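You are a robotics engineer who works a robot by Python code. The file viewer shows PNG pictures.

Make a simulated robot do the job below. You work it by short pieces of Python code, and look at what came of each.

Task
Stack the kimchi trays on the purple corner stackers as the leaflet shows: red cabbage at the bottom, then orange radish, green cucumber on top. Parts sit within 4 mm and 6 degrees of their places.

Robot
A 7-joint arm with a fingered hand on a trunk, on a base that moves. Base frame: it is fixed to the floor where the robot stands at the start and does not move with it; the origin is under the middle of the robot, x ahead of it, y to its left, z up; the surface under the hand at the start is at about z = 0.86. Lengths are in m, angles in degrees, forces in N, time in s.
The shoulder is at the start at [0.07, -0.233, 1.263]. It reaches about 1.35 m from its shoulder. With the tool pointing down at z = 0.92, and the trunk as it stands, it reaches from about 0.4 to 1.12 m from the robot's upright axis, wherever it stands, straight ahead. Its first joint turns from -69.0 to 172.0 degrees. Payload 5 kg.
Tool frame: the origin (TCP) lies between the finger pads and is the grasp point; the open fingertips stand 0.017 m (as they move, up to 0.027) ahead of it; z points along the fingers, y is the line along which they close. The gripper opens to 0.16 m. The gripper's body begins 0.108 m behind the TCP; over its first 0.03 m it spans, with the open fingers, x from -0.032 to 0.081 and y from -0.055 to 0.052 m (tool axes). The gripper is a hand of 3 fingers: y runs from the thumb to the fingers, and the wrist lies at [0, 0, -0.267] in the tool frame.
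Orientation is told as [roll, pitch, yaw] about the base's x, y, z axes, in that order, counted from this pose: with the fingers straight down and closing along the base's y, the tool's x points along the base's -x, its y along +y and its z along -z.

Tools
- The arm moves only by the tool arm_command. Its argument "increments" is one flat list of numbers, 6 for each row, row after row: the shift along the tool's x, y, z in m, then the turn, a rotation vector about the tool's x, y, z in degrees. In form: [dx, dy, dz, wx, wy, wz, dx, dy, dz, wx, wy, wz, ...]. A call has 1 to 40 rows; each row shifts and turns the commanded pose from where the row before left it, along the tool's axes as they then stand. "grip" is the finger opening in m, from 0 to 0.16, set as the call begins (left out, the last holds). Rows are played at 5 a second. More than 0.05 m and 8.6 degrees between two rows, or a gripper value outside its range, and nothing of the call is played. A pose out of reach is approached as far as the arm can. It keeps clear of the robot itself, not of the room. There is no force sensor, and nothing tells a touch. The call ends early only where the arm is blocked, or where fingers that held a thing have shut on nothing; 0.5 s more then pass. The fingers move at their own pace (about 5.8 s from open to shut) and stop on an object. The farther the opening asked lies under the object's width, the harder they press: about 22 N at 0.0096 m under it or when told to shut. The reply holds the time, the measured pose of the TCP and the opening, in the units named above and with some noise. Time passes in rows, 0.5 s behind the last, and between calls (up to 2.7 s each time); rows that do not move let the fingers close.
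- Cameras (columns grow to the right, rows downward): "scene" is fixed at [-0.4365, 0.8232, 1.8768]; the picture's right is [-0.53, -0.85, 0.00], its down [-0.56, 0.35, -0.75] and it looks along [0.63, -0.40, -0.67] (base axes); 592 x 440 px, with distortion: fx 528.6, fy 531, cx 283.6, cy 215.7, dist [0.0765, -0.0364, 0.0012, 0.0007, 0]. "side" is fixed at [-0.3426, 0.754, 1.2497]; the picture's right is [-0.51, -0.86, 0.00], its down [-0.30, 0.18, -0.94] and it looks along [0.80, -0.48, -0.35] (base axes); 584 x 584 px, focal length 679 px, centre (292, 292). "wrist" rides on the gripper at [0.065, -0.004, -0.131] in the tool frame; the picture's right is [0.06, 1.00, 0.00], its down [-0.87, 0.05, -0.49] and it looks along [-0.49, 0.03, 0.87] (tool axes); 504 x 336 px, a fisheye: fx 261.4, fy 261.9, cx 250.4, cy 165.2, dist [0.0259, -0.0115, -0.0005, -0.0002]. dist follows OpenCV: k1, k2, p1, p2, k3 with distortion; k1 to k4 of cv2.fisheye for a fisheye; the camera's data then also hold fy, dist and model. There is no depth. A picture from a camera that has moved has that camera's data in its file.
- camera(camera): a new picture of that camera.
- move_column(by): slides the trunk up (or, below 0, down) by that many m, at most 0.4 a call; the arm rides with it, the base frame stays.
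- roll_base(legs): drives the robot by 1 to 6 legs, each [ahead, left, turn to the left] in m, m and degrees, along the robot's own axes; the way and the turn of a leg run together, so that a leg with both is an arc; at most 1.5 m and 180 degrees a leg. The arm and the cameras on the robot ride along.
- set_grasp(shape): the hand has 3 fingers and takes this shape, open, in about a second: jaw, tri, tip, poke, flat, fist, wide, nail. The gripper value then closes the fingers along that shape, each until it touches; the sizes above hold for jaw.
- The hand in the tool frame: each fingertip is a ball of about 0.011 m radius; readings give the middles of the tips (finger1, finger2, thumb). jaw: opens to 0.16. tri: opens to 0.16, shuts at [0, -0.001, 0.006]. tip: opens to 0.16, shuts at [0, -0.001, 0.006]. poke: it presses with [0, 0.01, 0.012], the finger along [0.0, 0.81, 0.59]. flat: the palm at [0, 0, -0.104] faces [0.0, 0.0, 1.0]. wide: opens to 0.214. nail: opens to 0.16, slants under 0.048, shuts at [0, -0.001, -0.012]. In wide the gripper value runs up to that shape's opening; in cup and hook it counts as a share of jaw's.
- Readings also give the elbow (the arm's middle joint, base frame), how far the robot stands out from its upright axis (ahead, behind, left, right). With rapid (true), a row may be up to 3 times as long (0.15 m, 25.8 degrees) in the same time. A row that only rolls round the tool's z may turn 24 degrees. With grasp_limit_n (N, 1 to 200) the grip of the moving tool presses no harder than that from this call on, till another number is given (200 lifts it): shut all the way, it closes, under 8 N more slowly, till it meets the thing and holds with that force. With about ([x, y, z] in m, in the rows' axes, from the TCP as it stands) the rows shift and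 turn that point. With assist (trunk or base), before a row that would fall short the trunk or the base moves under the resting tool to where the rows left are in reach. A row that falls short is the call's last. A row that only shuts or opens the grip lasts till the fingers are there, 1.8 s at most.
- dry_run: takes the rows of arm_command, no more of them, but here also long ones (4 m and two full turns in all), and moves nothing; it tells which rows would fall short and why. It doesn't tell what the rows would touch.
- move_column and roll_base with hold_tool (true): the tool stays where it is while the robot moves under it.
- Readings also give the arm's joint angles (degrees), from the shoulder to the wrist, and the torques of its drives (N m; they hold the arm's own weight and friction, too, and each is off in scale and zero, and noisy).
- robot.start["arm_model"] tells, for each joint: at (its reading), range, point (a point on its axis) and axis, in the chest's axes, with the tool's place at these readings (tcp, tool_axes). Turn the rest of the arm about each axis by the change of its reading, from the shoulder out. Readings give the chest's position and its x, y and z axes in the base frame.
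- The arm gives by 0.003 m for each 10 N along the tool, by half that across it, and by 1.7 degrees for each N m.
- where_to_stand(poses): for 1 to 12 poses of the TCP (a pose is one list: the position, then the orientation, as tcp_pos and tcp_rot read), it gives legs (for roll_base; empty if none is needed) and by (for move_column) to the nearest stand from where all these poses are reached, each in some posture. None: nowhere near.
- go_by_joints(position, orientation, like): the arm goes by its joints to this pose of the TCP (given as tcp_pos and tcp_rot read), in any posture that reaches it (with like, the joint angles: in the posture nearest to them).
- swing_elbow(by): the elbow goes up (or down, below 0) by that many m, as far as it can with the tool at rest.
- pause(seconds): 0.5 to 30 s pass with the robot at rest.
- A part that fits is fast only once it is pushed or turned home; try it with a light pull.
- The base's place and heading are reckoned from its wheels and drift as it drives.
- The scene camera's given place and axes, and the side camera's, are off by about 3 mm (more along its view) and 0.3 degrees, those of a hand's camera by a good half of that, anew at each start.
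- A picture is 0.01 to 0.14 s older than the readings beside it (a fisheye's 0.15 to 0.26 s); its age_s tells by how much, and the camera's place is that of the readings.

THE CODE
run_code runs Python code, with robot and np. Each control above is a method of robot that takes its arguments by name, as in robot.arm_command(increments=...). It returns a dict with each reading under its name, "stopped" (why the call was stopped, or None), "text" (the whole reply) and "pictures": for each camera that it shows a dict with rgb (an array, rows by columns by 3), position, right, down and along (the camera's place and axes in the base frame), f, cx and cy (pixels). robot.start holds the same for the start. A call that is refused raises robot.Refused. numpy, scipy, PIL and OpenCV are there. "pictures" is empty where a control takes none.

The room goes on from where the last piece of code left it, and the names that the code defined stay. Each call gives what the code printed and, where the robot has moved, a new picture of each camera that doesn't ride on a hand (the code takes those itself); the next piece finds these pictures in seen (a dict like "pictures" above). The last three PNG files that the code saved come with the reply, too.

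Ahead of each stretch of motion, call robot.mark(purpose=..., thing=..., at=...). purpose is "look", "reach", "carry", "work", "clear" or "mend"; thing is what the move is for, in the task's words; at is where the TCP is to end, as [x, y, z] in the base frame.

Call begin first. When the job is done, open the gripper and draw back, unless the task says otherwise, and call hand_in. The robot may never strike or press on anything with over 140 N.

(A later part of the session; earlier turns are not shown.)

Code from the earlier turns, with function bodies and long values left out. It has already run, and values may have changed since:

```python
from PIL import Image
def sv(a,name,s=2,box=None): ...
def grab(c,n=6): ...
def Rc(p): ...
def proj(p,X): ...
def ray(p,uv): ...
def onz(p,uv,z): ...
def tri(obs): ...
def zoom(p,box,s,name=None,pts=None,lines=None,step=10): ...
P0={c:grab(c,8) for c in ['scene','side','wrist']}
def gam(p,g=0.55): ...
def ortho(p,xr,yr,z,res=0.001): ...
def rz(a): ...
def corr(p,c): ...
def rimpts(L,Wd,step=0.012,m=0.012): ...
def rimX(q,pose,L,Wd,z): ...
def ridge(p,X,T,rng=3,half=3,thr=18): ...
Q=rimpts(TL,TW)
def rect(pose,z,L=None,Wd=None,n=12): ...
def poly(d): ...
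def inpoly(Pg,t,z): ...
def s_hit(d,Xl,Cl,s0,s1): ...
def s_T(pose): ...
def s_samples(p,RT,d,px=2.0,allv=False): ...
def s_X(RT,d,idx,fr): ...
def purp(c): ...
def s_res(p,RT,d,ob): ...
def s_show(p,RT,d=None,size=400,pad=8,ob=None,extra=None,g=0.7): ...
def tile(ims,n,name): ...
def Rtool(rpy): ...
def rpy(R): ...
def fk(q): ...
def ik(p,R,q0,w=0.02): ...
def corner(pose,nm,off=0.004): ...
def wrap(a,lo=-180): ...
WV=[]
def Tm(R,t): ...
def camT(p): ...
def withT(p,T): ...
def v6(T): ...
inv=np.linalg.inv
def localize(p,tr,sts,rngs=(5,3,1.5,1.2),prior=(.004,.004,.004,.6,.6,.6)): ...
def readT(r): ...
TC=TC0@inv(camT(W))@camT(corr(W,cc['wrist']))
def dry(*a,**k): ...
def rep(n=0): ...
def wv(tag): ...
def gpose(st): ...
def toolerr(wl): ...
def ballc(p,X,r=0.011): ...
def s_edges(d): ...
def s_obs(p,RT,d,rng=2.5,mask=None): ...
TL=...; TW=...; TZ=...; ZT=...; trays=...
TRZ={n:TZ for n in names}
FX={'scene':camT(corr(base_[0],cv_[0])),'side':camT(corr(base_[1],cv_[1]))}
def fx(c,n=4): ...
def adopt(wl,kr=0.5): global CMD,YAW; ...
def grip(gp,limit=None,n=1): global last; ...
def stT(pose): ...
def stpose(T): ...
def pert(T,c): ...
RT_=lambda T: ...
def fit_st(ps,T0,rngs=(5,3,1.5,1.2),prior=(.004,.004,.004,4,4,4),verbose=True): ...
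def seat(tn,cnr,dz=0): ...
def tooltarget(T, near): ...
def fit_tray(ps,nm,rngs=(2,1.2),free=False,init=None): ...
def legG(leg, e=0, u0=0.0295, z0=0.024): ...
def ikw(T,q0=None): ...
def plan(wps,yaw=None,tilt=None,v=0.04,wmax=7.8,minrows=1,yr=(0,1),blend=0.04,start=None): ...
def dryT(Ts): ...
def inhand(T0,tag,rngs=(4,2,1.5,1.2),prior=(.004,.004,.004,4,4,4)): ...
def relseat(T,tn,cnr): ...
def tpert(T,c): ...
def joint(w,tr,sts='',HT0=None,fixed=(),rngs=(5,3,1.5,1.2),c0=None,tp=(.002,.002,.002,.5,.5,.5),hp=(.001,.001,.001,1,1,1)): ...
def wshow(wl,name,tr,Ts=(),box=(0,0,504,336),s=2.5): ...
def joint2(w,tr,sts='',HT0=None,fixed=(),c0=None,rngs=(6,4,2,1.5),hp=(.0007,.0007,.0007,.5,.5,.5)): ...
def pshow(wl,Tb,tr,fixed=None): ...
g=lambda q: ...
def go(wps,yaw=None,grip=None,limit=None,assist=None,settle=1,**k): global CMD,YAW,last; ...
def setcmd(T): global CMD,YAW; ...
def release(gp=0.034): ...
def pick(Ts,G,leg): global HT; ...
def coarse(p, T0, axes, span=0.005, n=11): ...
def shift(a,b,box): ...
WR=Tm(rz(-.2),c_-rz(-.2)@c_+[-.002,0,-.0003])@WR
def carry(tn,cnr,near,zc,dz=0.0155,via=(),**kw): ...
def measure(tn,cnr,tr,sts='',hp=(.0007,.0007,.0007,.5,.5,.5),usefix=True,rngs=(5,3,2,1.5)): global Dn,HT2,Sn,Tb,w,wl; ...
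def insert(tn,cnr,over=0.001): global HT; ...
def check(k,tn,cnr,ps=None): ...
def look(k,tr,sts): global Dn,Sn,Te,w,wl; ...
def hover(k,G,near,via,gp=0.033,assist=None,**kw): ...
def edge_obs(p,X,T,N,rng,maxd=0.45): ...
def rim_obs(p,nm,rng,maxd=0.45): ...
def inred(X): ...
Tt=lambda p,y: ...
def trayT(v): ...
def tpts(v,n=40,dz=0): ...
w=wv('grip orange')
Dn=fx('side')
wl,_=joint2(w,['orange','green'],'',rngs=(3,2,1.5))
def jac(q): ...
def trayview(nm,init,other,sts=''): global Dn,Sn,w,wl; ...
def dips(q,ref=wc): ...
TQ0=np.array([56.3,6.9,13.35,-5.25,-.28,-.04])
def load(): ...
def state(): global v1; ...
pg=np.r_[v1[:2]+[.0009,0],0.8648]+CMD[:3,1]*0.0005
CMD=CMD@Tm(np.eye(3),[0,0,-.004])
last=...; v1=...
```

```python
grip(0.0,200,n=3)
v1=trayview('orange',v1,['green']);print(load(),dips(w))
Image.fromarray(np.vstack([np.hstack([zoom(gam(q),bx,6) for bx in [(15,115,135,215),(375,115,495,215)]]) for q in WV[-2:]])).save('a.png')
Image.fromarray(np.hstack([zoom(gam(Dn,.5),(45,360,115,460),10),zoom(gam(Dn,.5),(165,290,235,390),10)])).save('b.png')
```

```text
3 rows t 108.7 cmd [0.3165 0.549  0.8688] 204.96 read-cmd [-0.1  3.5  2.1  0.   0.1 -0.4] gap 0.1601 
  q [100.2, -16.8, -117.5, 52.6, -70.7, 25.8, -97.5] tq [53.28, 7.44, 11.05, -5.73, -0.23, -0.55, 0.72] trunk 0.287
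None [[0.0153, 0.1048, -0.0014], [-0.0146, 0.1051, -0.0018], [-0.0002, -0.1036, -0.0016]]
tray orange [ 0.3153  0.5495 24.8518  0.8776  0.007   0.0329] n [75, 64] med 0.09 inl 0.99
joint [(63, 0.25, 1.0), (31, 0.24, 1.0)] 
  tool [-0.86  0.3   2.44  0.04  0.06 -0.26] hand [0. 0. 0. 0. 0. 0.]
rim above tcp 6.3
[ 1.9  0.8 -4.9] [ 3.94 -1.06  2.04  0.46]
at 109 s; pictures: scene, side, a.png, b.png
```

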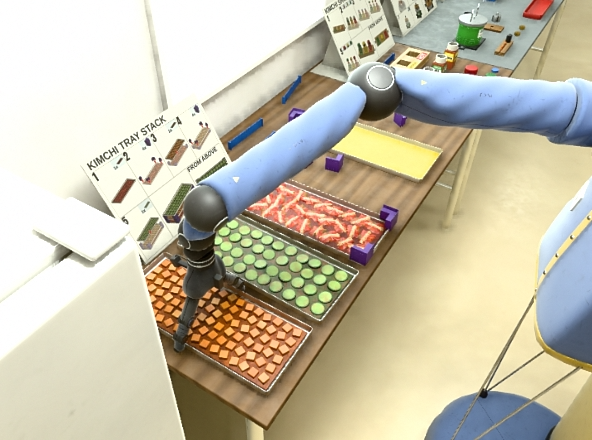

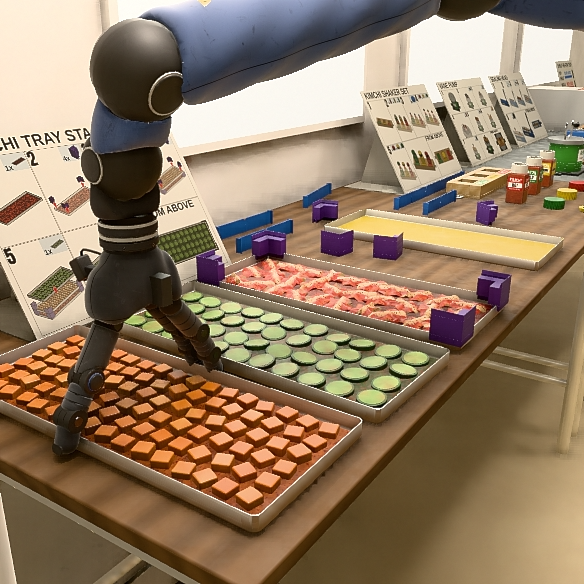

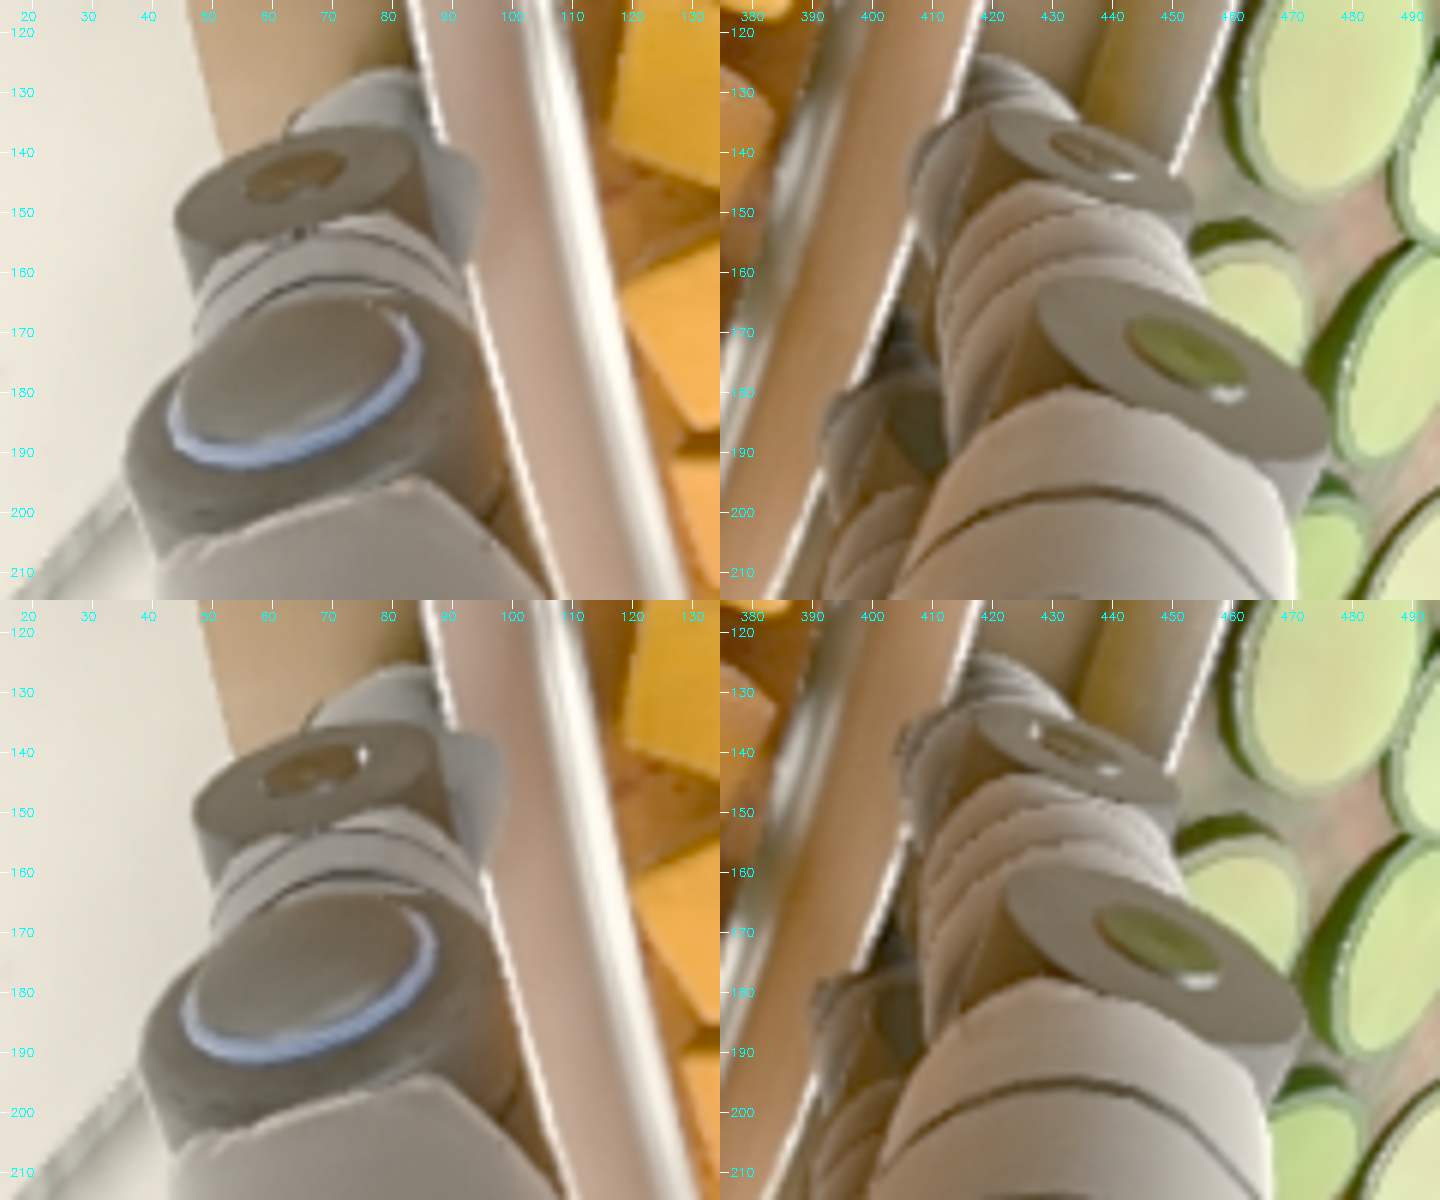

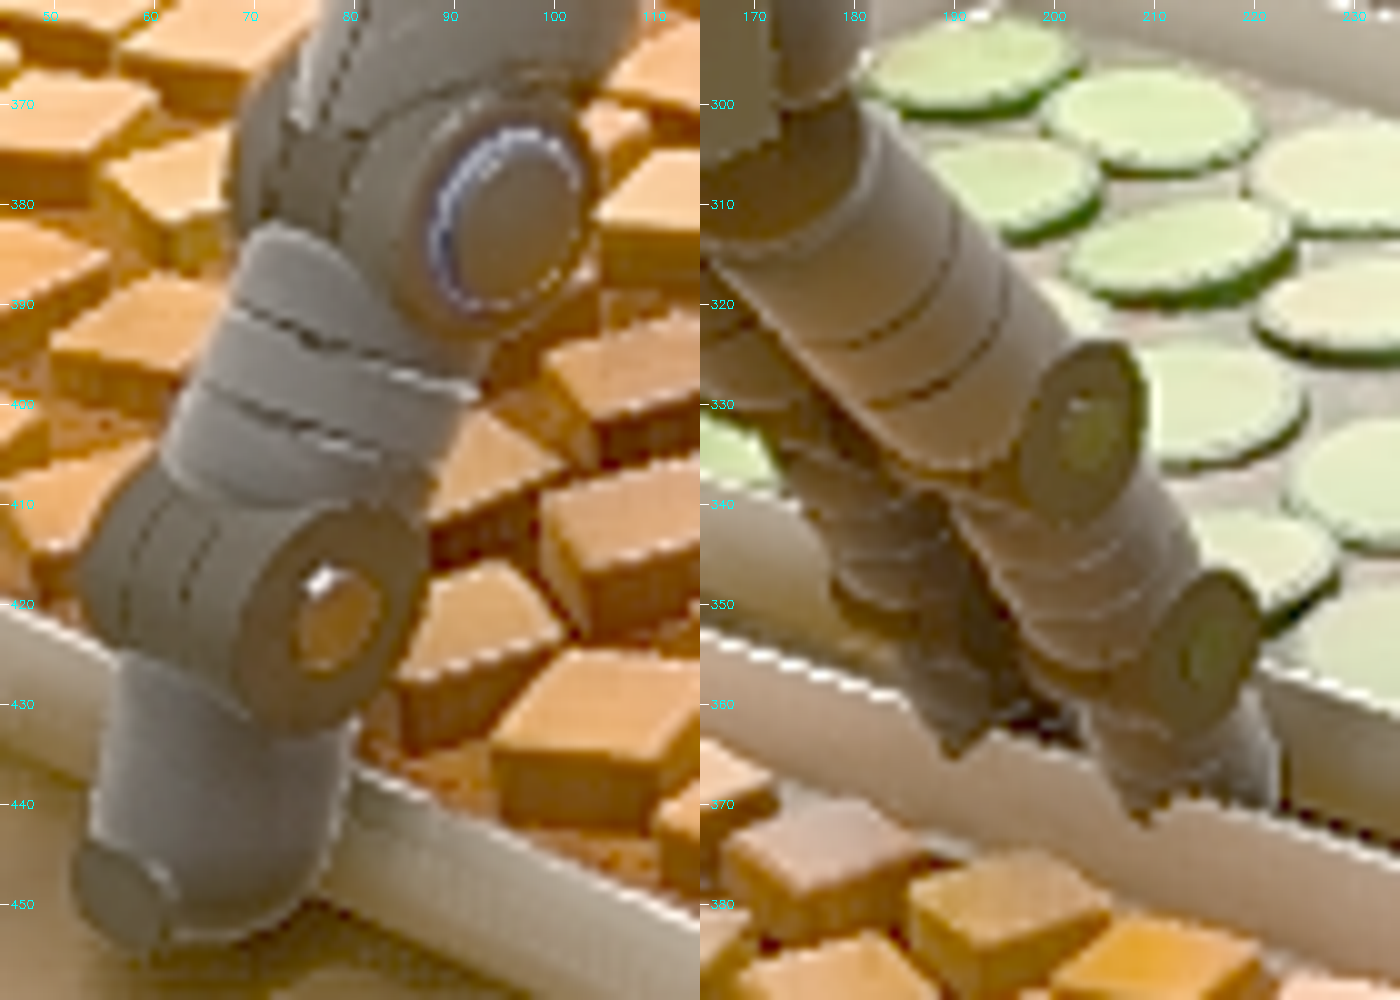

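```python
last=robot.set_grasp(shape='fist');rep();print(last['stopped'],last['shape'],last['fingertips'],load())
w=wv('fist');Dn=fx('side');Sn=fx('scene')
zoom(gam(w,.7),(0,0,504,336),3,'a.png',step=0);zoom(gam(Dn),(0,270,280,490),5,'b.png',step=0)
v2=fit_tray([Dn,Sn],'orange',free=True,init=v1,rngs=(6,4,3,2,1.2))
```

```text
0 rows t 110.3 cmd [0.3165 0.549  0.8688] 204.96 read-cmd [12.8 -1.3 22.5  3.4  1.5 -1.2] gap 0.0001 
  q [101.2, -12.8, -114.7, 56.9, -68.8, 24.0, -95.9] tq [48.04, -10.19, 16.41, -1.99, 3.19, 0.66, 0.74] trunk 0.288
the arm was blocked; the commanded pose is now the measured one fist [[0.0147, -0.0319, -0.0134], [-0.0145, -0.0326, -0.0144], [-0.0001, -0.0234, 0.0075]] [ -7.2  10.  -12.3]
tray orange [ 0.3205  0.5456 23.831   0.8788 -1.5222 -0.0928] n [8, 6] med 0.11 inl 0.95
at 110 s; pictures: scene, side, a.png, b.png
```

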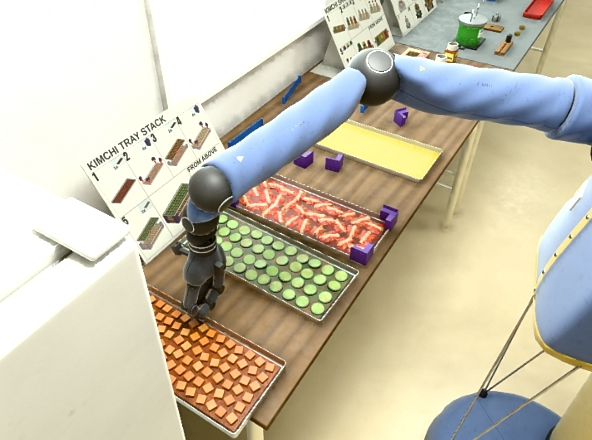

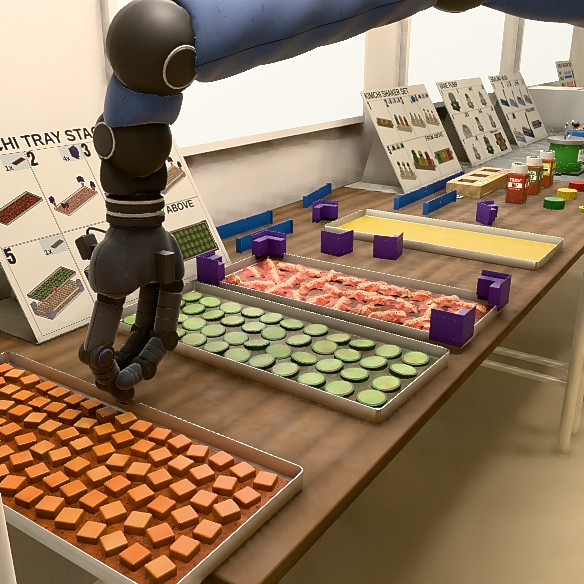

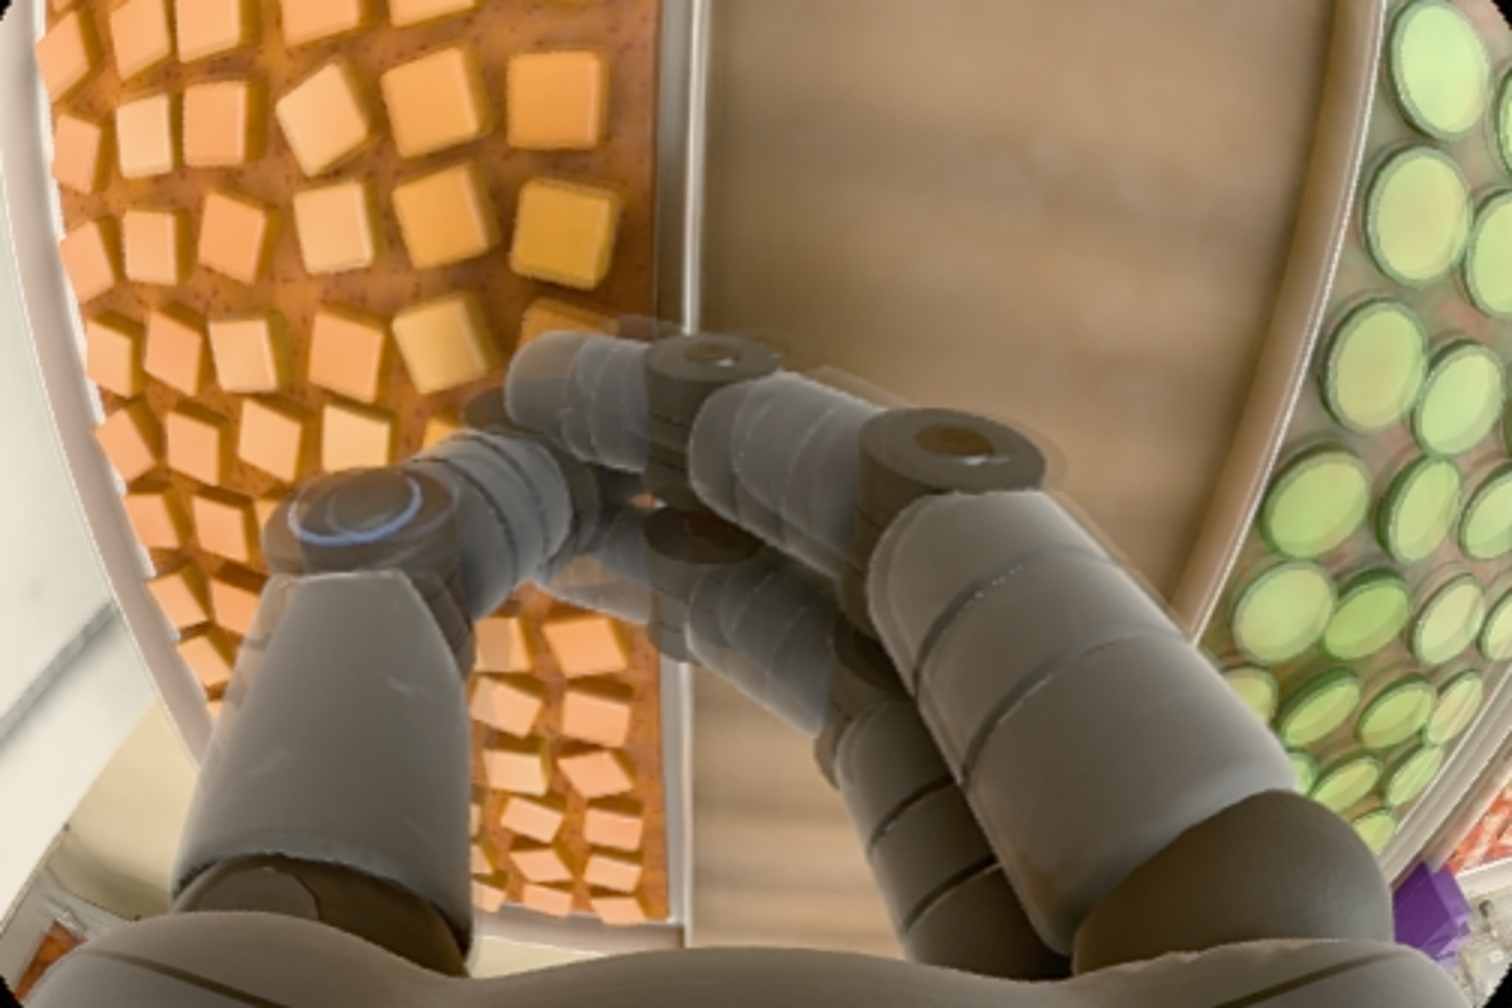

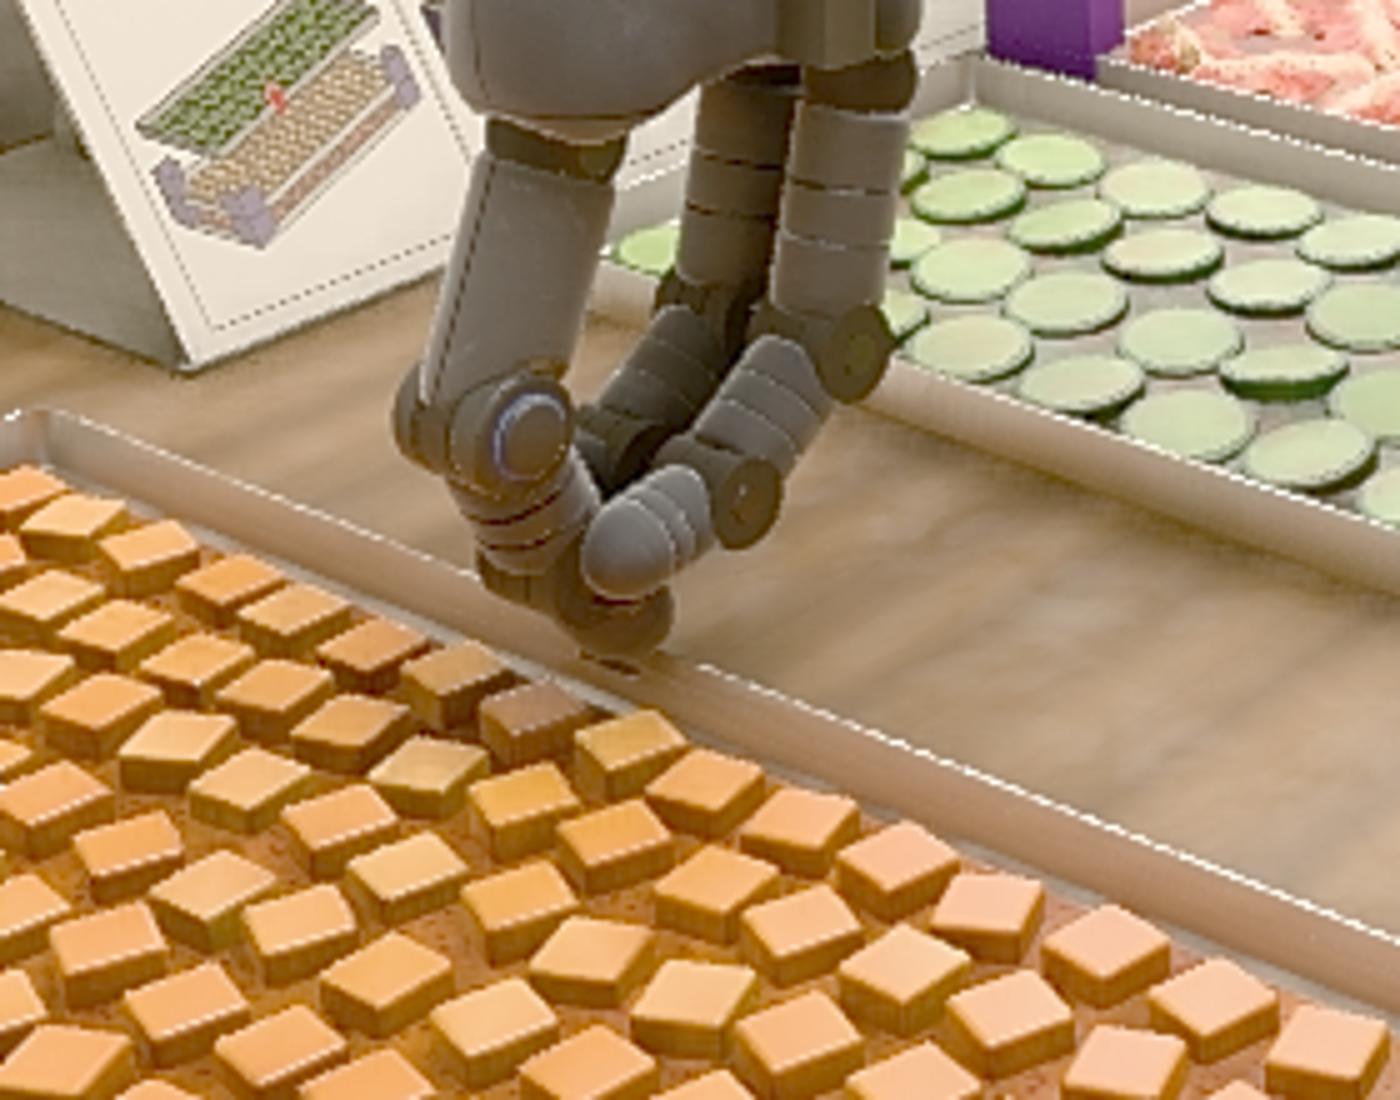

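```python
print(last['text'])
setcmd(WR@readT(last));CMD[:3,3]-=[0.0008,0.003,0]
w=wv('after fist');Dn=fx('side');Sn=fx('scene')
c1=onz(Dn,(304,466.5),TZ);c2=onz(Dn,(7.5,350.5),TZ);yw=np.degrees(np.arctan2(*(c2-c1)[1::-1]));ce=(c1+c2)/2+rz(yw)@[0,TW/2,0];print(c1,c2,np.linalg.norm(c2-c1))
v1=fit_tray([Dn,Sn],'orange',free=True,init=np.r_[ce[:2],yw,TZ,0,0],rngs=(4,3,2,1.2));trays['orange']=v1[:3];TRZ['orange']=v1[3]
print('orange in red frame',inred(np.r_[v1[:2],0]))
S0=withT(P0['scene'],FX['scene']);D0=withT(P0['side'],FX['side'])
print('left edge',inred(onz(S0,[(168,364.5),(222,399),(266,424)],ZT)),inred(onz(D0,[(2,458),(100,514),(200,572)],ZT)))
print('front edge',inred(onz(S0,[(285,397),(340,317),(382,254)],ZT)))
fit_tray([Dn,Sn],'green')
print('tips',[inred((CMD@np.r_[x,1])[:3]) for x in last['fingertips']])
zoom(gam(w,.7),(0,0,504,336),2.5,'a.png',step=0);zoom(gam(Dn),(0,270,380,584),3.5,'b.png',step=0,pts=proj(Dn,tpts(v1)))
```

```text
clock: 110.3
tcp_pos: [0.327, 0.5551, 0.8946]
tcp_rot: [-3.7, 0.0, -155.4]
finger_gap: 0.0001
shape: fist
fingertips: [[0.0147, -0.0319, -0.0134], [-0.0145, -0.0326, -0.0144], [-0.0001, -0.0234, 0.0075]]
joint angles: [101.2, -12.8, -114.7, 56.9, -68.8, 24.0, -95.9]
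joint torques: [48.04, -10.19, 16.41, -1.99, 3.19, 0.66, 0.74]
elbow: [0.3346, 0.1086, 1.3507]
trunk travel left (down, up): [-0.652, 0.288]
robot x, y, heading: [-0.1951, -0.1858, 36.1]
stands out: [0.951, 0.28, 0.362, 0.317]
chest position: [-0.1936, -0.1833, 1.2611]
chest axes: [[0.8067, 0.5909, -0.0043], [-0.5909, 0.8067, 0.0009], [0.004, 0.0018, 1.0]]
stopped: the arm was blocked; the commanded pose is now the measured one
[0.1105 0.4668 0.8772] [0.5193 0.6574 0.8772] 0.45102569702952966
tray orange [ 0.2742  0.6475 24.6846  0.8768 -0.1597  0.0882] n [56, 52] med 0.08 inl 0.96
orange in red frame [0.0101 0.5465 0.    ]
left edge [[ 0.0052  0.5873  0.858 ]
 [-0.1445  0.5879  0.858 ]
 [-0.2513  0.5826  0.858 ]] [[ 0.0578  0.5849  0.858 ]
 [-0.0896  0.5879  0.858 ]
 [-0.2087  0.5909  0.858 ]]
front edge [[-0.2522  0.5137  0.858 ]
 [-0.2521  0.2712  0.858 ]
 [-0.248   0.0273  0.858 ]]
tray green [ 0.4018  0.3452 23.0027  0.8772  0.      0.    ] n [74, 79] med 0.1 inl 0.97
tips [array([0.0317, 0.4613, 0.9067]), array([0.0025, 0.4624, 0.9078]), array([0.0168, 0.4544, 0.8853])]
at 110 s; pictures: a.png, b.png
```

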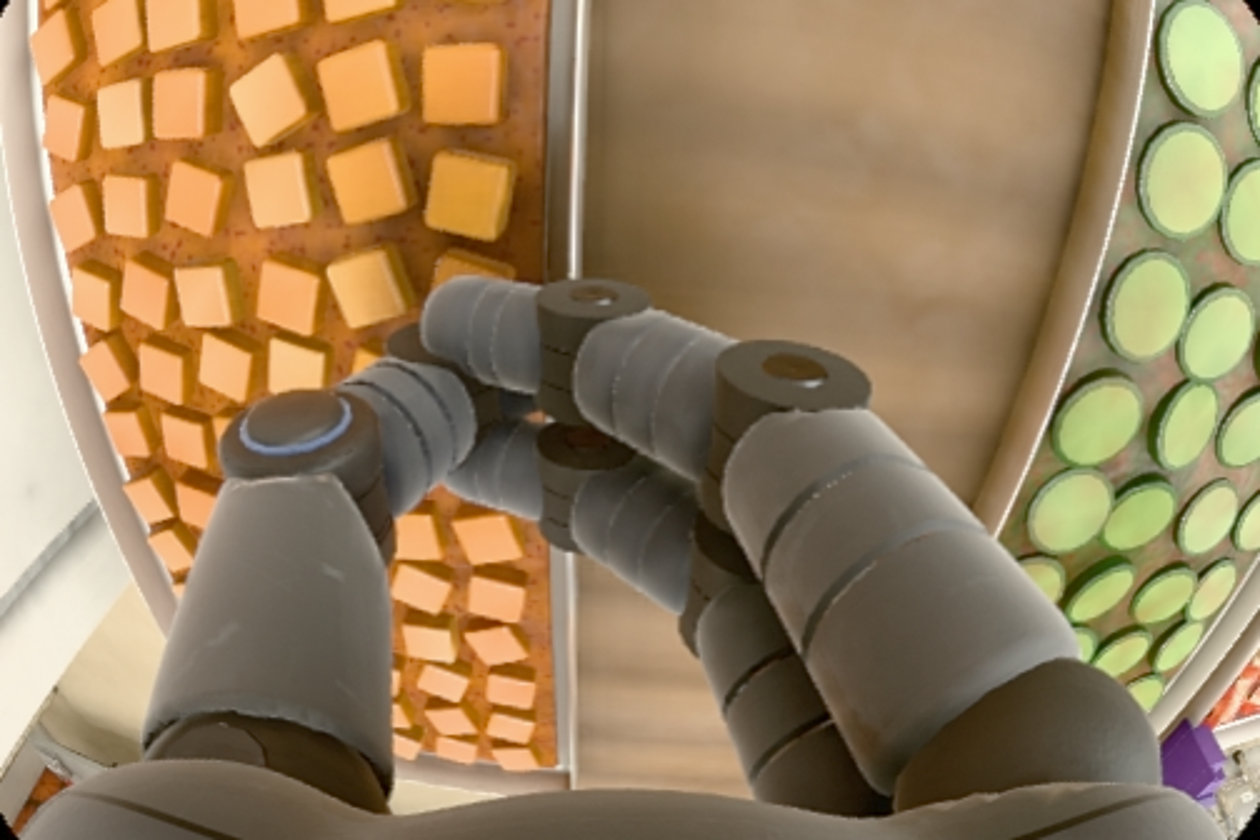

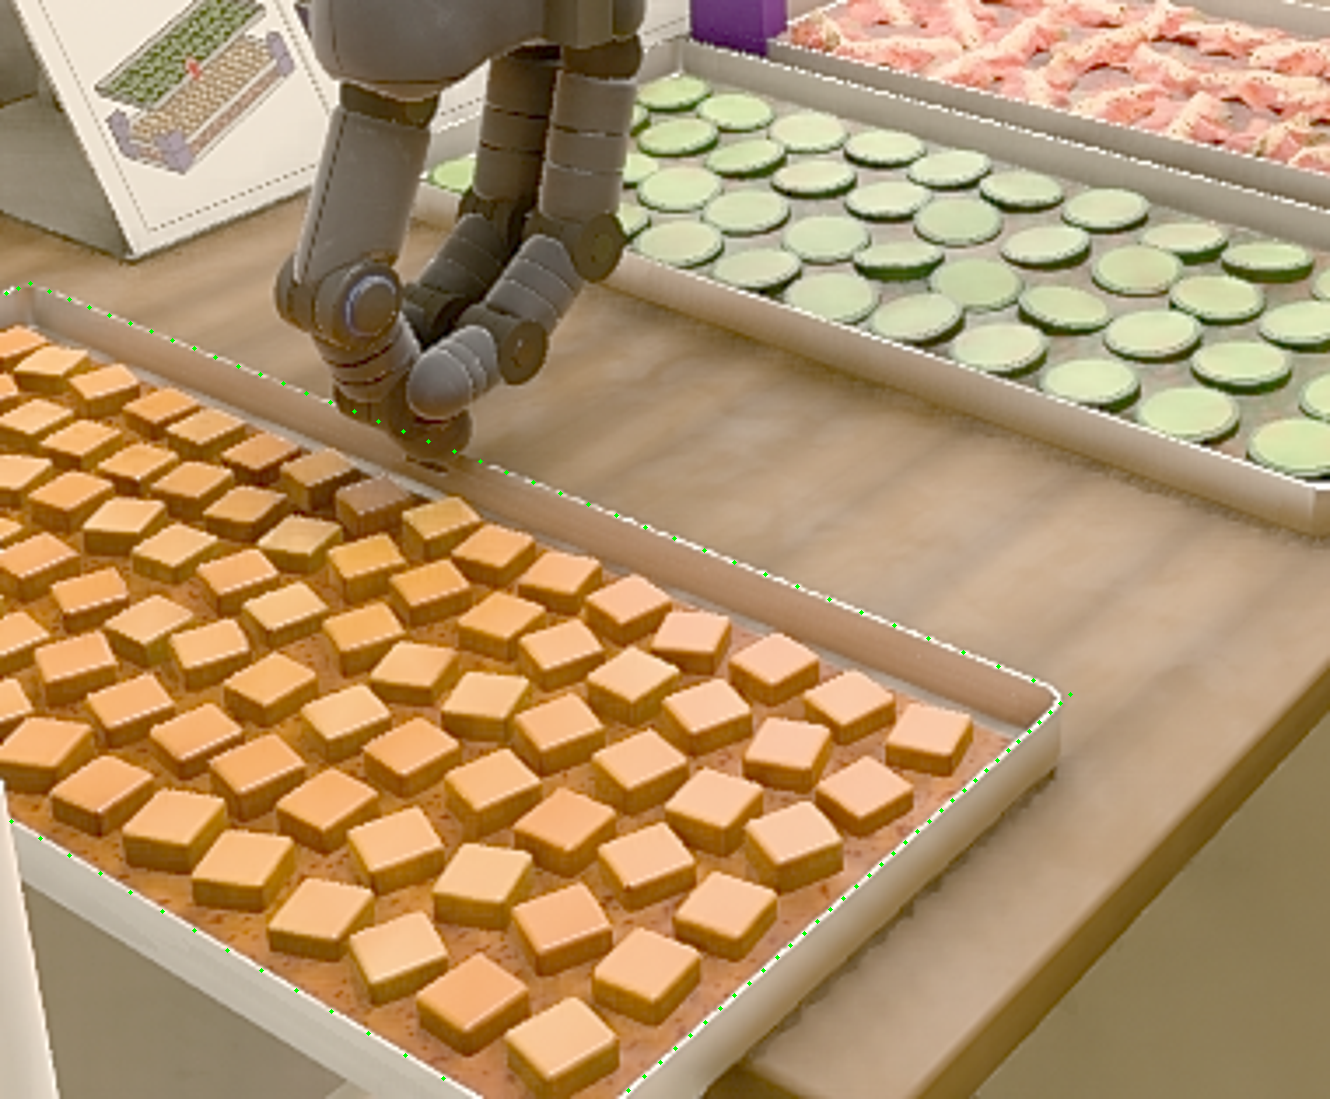

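```python
po=trays['orange']
dryT([Tm(CMD[:3,:3],CMD[:3,3]+[0,0,.04]),Tt(np.r_[po[:2],.925],180+po[2]),Tt(np.r_[po[:2],.86],180+po[2])])
def fromred(x,y,z=0): return rz(trays['red'][2])@[x,y,0]+[*trays['red'][:2],z]
for x,y in [(0.01,.5465),(-.14,.5465),(.16,.5465),(0,.44),(-.15,.44),(.15,.44)]: print(x,y,ikw(Tt(fromred(x,y,.867),205))[:2])
```

```text
would fall short: row 2, 3 (row 2: the arm would meet the robot's body; short by 0.066 m and 2.0 degrees; no clear posture reaches the last pose from here; it does with the base 0.071 m ahead and 0.071 to the left; it does with the tool turned by [14.0, 6.0, 0.0] degrees about the base axes; with assist the robot looks for a place from which the rows are in reach)
fingertips at the last pose, as now bent (base frame): [[0.264, 0.697, 0.877], [0.237, 0.684, 0.878], [0.256, 0.68, 0.855]]
0.01 0.5465 (array([  92.,  -23., -102.,   36.,  -78.,   11., -109.]), np.float64(3.658))
-0.14 0.5465 (array([ 91., -23., -97.,  52., -84.,   5., -94.]), np.float64(0.524))
0.16 0.5465 (array([  99.,  -23., -139.,   35.,  -44.,   43.,  -91.]), np.float64(8.567))
0 0.44 (array([ 102.,  -17., -121.,   55.,  -67.,   28.,  -95.]), np.float64(0.004))
-0.15 0.44 (array([ 105.,  -14., -115.,   79.,  -64.,   20.,  -76.]), np.float64(0.002))
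0.15 0.44 (array([ 100.,  -23., -147.,   35.,  -47.,   52.,  -93.]), np.float64(2.497))
at 110 s; pictures: scene, side
```

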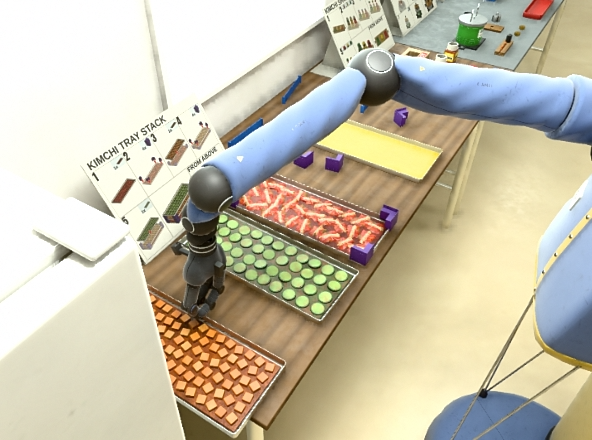

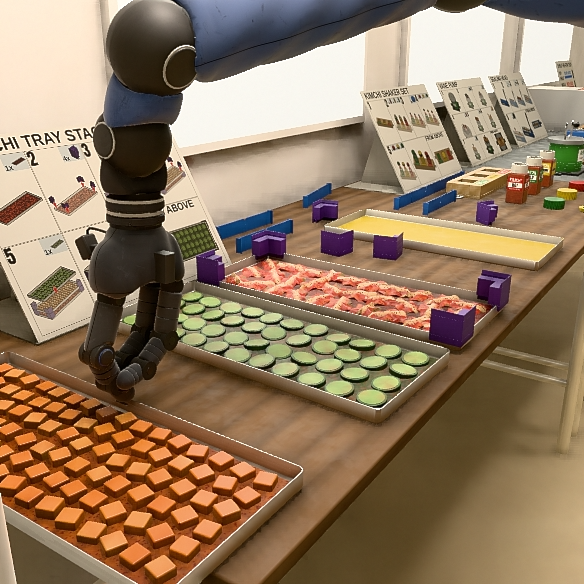

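```python
EX,EY=rz(trays['red'][2])[:,0],rz(trays['red'][2])[:,1];EZ=np.array([0,0,1.])
robot.mark(purpose='mend',thing='orange radish tray, back onto the table',at=(CMD[:3,3]-EY*.11).tolist())
go([CMD[:3,3]-EY*.03-EZ*.003],v=0.007,settle=1);print(load(),last['fingertips'])
w=wv('drag');Dn=fx('side');Sn=fx('scene')
def find_tray(nm,inits,ps=None):
    ps=ps or [Dn,Sn];best=None
    for v in inits:
        T=trayT(v);X,Tn=rimX(Q[::2],[0,0,0],TL,TW,0);X=X@T[:3,:3].T+T[:3,3];Tn=Tn@T[:3,:3].T
        n=sum(int((~np.isnan(ridge(p,X,Tn,rng=1.2)[0][:,0])).sum()) for p in ps)
        if best is None or n>best[0]: best=(n,v)
    return fit_tray(ps,nm,free=True,init=best[1],rngs=(4,3,2,1.2))
v1=find_tray('orange',[v1-np.r_[EY[:2]*d,a,0,0,0] for d in np.arange(0,.04,.003) for a in (-1.5,0,1.5)]);print(inred(np.r_[v1[:2],0]))
zoom(gam(Dn),(0,270,380,584),3,'b.png',step=0,pts=proj(Dn,tpts(v1)))
```

```text
clock: 111.1
tcp_pos: [0.3252, 0.5547, 0.8916]
tcp_rot: [-3.7, 0.1, -155.4]
finger_gap: 0.0001
shape: fist
fingertips: [[0.0149, -0.0419, -0.0262], [-0.0155, -0.0422, -0.0265], [0.0001, -0.0246, -0.0011]]
joint angles: [101.1, -12.6, -114.4, 57.7, -68.5, 23.4, -95.3]
joint torques: [56.13, 5.98, 14.82, -4.54, 0.07, 0.0, 0.74]
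elbow: [0.338, 0.1085, 1.3489]
joints allow a turn about the tool's z of: [270.0, -100.0]
trunk travel left (down, up): [-0.652, 0.288]
robot x, y, heading: [-0.1949, -0.1861, 36.1]
stands out: [0.948, 0.28, 0.369, 0.316]
chest position: [-0.1927, -0.1834, 1.2621]
chest axes: [[0.8073, 0.5901, -0.0055], [-0.5901, 0.8073, 0.0004], [0.0047, 0.0029, 1.0]]
stopped in row 1: the held thing left the tool; the commanded pose is now the measured one
Traceback (most recent call last):
  File "code72", line 4, in <module>
    go([CMD[:3,3]-EY*.03-EZ*.003],v=0.007,settle=1);print(load(),last['fingertips'])
    ~~^^^^^^^^^^^^^^^^^^^^^^^^^^^^^^^^^^^^^^^^^^^^^
  File "code34", line 11, in go
    if last['stopped']: print(last['text']);CMD=WR@readT(last);YAW=tooltarget(CMD,YAW)[1];raise RuntimeError('stopped')
                                                                                          ^^^^^^^^^^^^^^^^^^^^^^^^^^^^^
RuntimeError: stopped
at 111 s; pictures: scene, side
```

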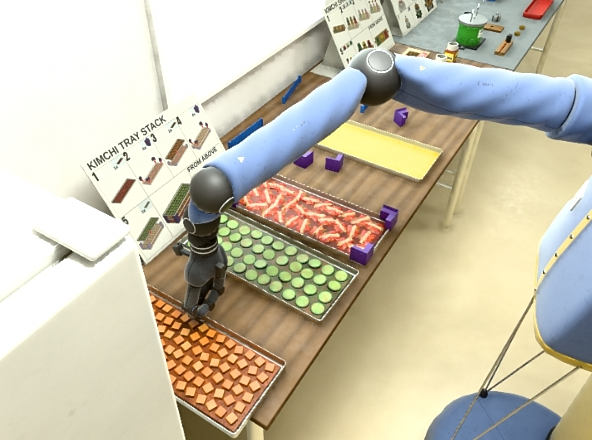

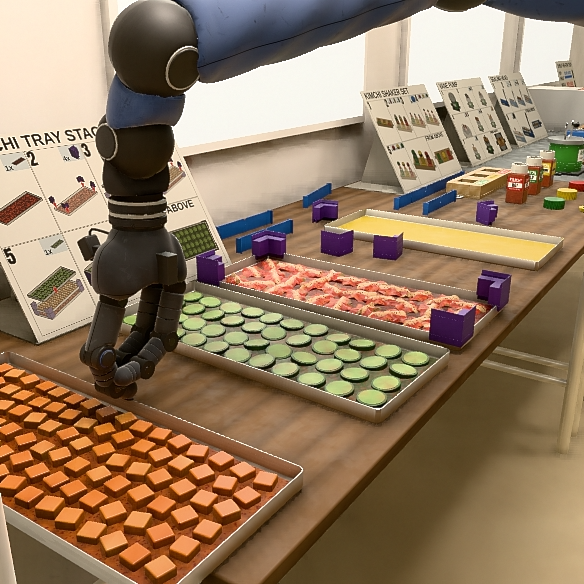

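```python
def find_tray(nm,inits,ps=None):
    ps=ps or [Dn,Sn];best=None
    for v in inits:
        T=trayT(v);X,Tn=rimX(Q[::2],[0,0,0],TL,TW,0);X=X@T[:3,:3].T+T[:3,3];Tn=Tn@T[:3,:3].T
        n=sum(int((~np.isnan(ridge(p,X,Tn,rng=1.2)[0][:,0])).sum()) for p in ps)
        if best is None or n>best[0]: best=(n,v)
    return fit_tray(ps,nm,free=True,init=best[1],rngs=(4,3,2,1.2))
CMD[:3,3]-=[0.0008,0.003,0]
tip=(CMD@np.r_[last['fingertips'][2],1])[:3];print(inred(tip))
d=fromred(0.010,0.4523+0.016,0.8835)-tip;print(d)
p1=CMD[:3,3]+d
go([p1+[0,0,-d[2]+.001],p1,p1-EY*0.035],v=0.007,blend=0.003,settle=1);print(load(),last['fingertips'])
w=wv('drag');Dn=fx('side');Sn=fx('scene')
v1=find_tray('orange',[v1-np.r_[EY[:2]*d,a,0,0,0] for d in np.arange(0,.04,.003) for a in (-1.5,0,1.5)]);print(inred(np.r_[v1[:2],0]))
zoom(gam(Dn),(0,270,380,584),3,'b.png',step=0,pts=proj(Dn,tpts(v1)))
```

```text
[0.0152 0.4555 0.891 ]
[-0.0101  0.0095 -0.0075]
12 rows t 114.0 cmd [0.3312 0.5221 0.8808] 203.77 read-cmd [-2.2  4.4  4.7  0.6  0.2  0.1] gap 0.0001 
  q [101.2, -9.2, -113.2, 63.1, -67.6, 21.0, -93.6] tq [47.69, 9.85, 8.45, -2.78, -2.65, -0.46, 0.74] trunk 0.288
[ 3.3 -5.2 -9.1] [[0.0145, -0.0452, -0.0269], [-0.0153, -0.045, -0.0283], [0.0006, -0.027, 0.0006]]
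tray orange [ 0.2822  0.6309 24.5443  0.877  -0.1305  0.0635] n [62, 58] med 0.04 inl 0.96
[0.0105 0.5281 0.    ]
at 114 s; pictures: scene, side, b.png
```

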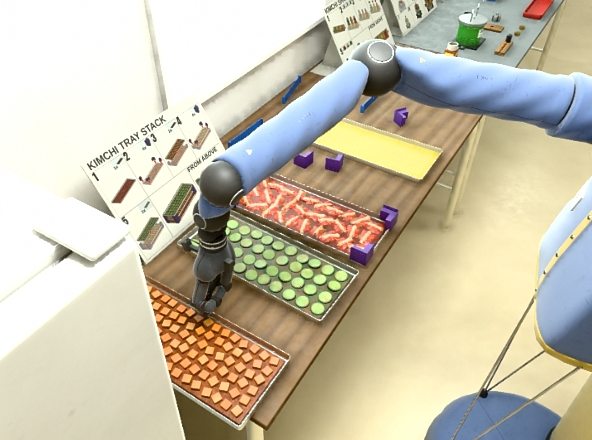

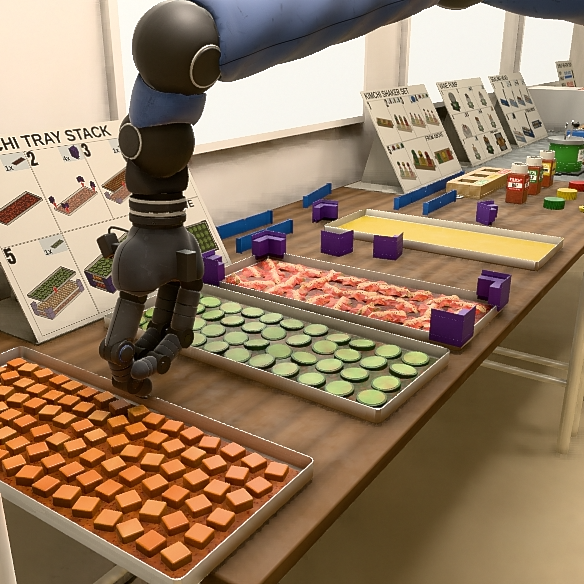

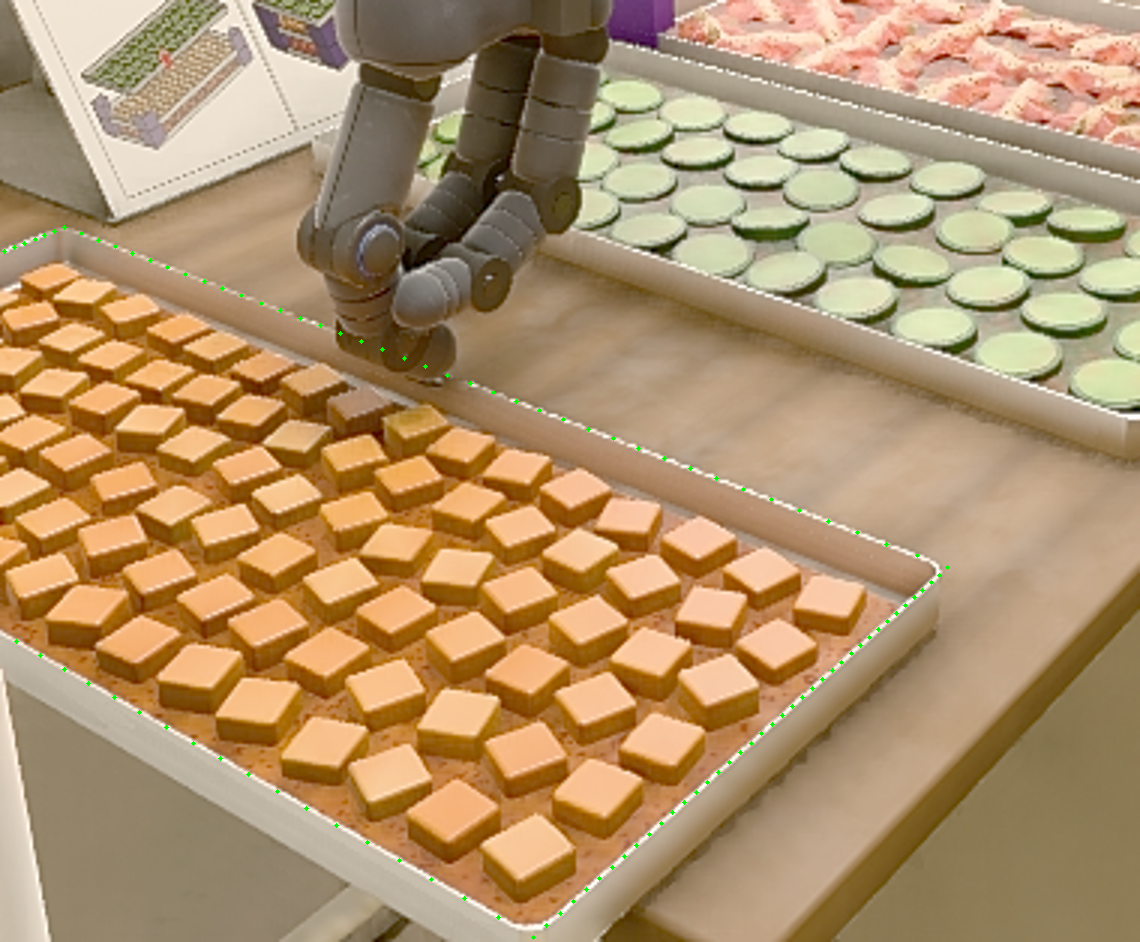

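```python
go([CMD[:3,3]-EY*.084],v=0.012,settle=1);print(load(),last['fingertips'])
Dn=fx('side');Sn=fx('scene')
v1=find_tray('orange',[v1-np.r_[EY[:2]*d,a,0,0,0] for d in np.arange(0.06,.092,.003) for a in (-1.5,0,1.5)]);print(inred(np.r_[v1[:2],0]))
zoom(gam(Dn),(0,270,420,584),2.5,'b.png',step=0,pts=proj(Dn,tpts(v1)))
```

```text
11 rows t 116.7 cmd [0.3663 0.4458 0.8808] 203.77 read-cmd [-2.7  5.4  6.3  0.7  0.3  0.2] gap 0.0001 
  q [102.1, 0.4, -112.0, 75.5, -66.8, 17.1, -91.6] tq [47.83, 7.67, 8.59, -1.63, -3.33, -0.09, 0.75] trunk 0.288
[ 2.5 -7.3 -7.8] [[0.0155, -0.0452, -0.029], [-0.0153, -0.045, -0.0283], [0.0002, -0.0294, 0.0004]]
tray orange [ 0.3173  0.5569 24.2216  0.8773 -0.0255  0.0545] n [77, 69] med 0.1 inl 1.0
[0.0114 0.4463 0.    ]
at 117 s; pictures: scene, side, b.png
```

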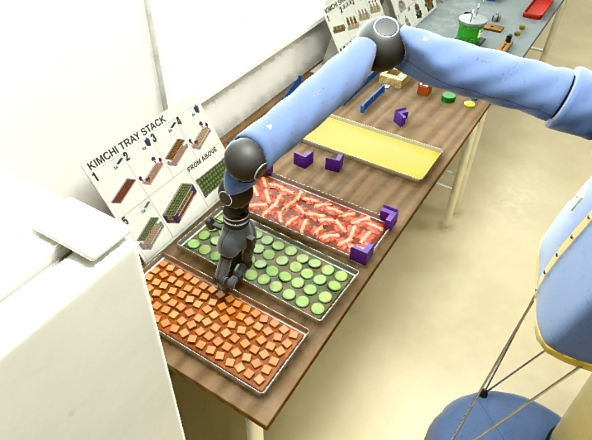

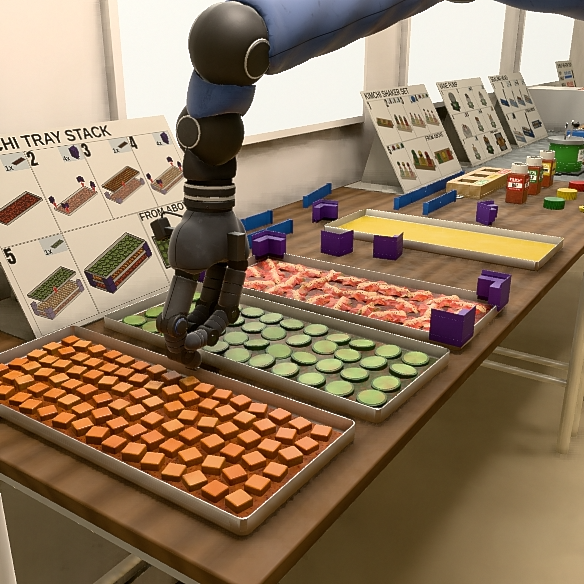

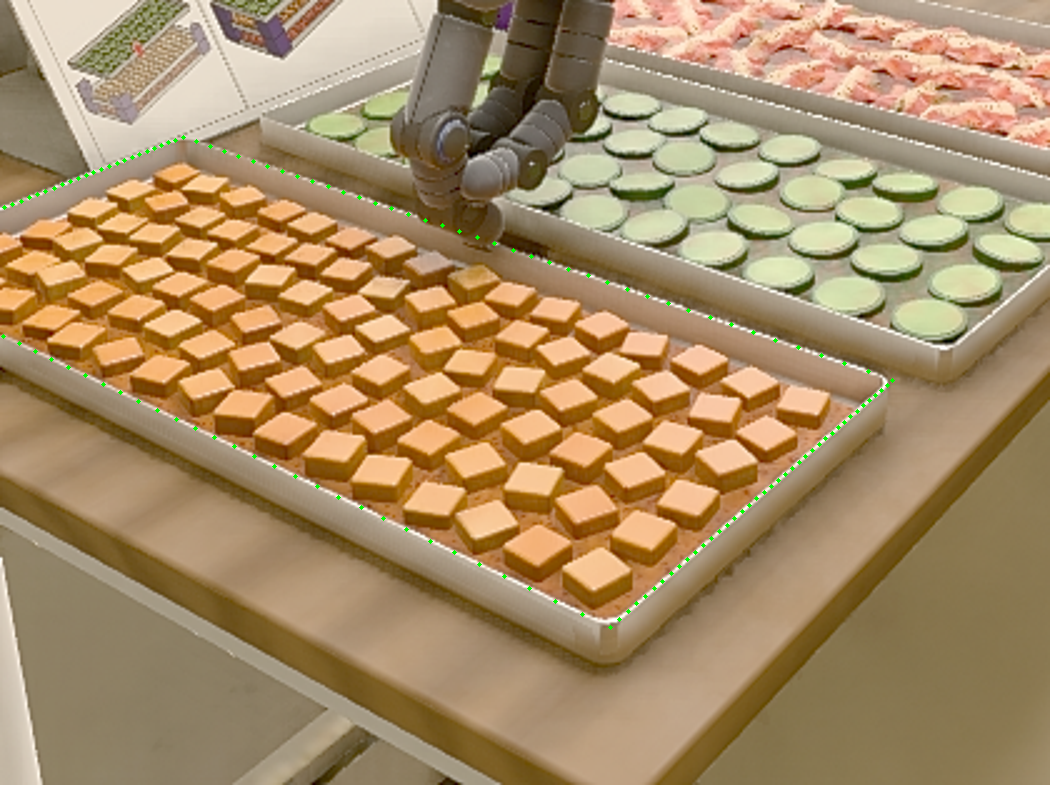

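```python
import inspect
p=CMD[:3,3].copy()
robot.mark(purpose='mend',thing='orange radish tray',at=[p[0],p[1],0.945])
go([p+[0,0,0.064]],tilt=(0,0),yr=(.35,1),v=0.025,settle=2)
Dn=fx('side');Sn=fx('scene')
v1=fit_tray([Dn,Sn],'orange',free=True,init=v1)
for nm in ['green','red']: fit_tray([Dn,Sn],nm,free=True)
from PIL import Image
Image.fromarray(Dn['rgb']).resize((1168,1168),Image.LANCZOS).save('a.png')
Image.fromarray(Sn['rgb']).resize((1184,880),Image.LANCZOS).save('b.png')
print(last['text'])
```

```text
7 rows t 119.4 cmd [0.3663 0.4458 0.9448] 203.77 read-cmd [-1.   5.7  0.6 -0.1 -0.   0.2] gap 0.0001 
  q [108.5, -3.5, -115.7, 73.0, -69.6, 25.0, -91.7] tq [56.29, 7.48, 15.85, -5.29, -0.26, 0.04, 0.74] trunk 0.288
tray orange [ 0.3182  0.555  24.242   0.8773 -0.0192  0.0565] n [82, 74] med 0.1 inl 1.0
tray green [ 0.4019  0.3451 23.014   0.8772  0.0216 -0.0276] n [86, 84] med 0.1 inl 0.98
tray red [ 0.4937  0.1465 24.7036  0.8771 -0.033  -0.022 ] n [76, 67] med 0.09 inl 0.99
clock: 119.4
tcp_pos: [0.3644, 0.4593, 0.9487]
tcp_rot: [0.1, 0.0, -155.2]
finger_gap: 0.0001
shape: fist
fingertips: [[0.015, -0.0465, -0.0318], [-0.0145, -0.0461, -0.0318], [0.0007, -0.0294, -0.0003]]
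joint angles: [108.5, -3.5, -115.7, 73.0, -69.6, 25.0, -91.7]
joint torques: [56.29, 7.48, 15.85, -5.29, -0.26, 0.04, 0.74]
elbow: [0.3896, 0.0367, 1.4235]
joints allow a turn about the tool's z of: [270.0, -100.0]
trunk travel left (down, up): [-0.652, 0.288]
robot x, y, heading: [-0.1949, -0.1861, 36.1]
stands out: [0.926, 0.28, 0.28, 0.308]
chest position: [-0.1916, -0.1844, 1.2603]
chest axes: [[0.8072, 0.5903, -0.0053], [-0.5903, 0.8072, 0.0009], [0.0048, 0.0024, 1.0]]
at 119 s; pictures: scene, side, a.png, b.png
```

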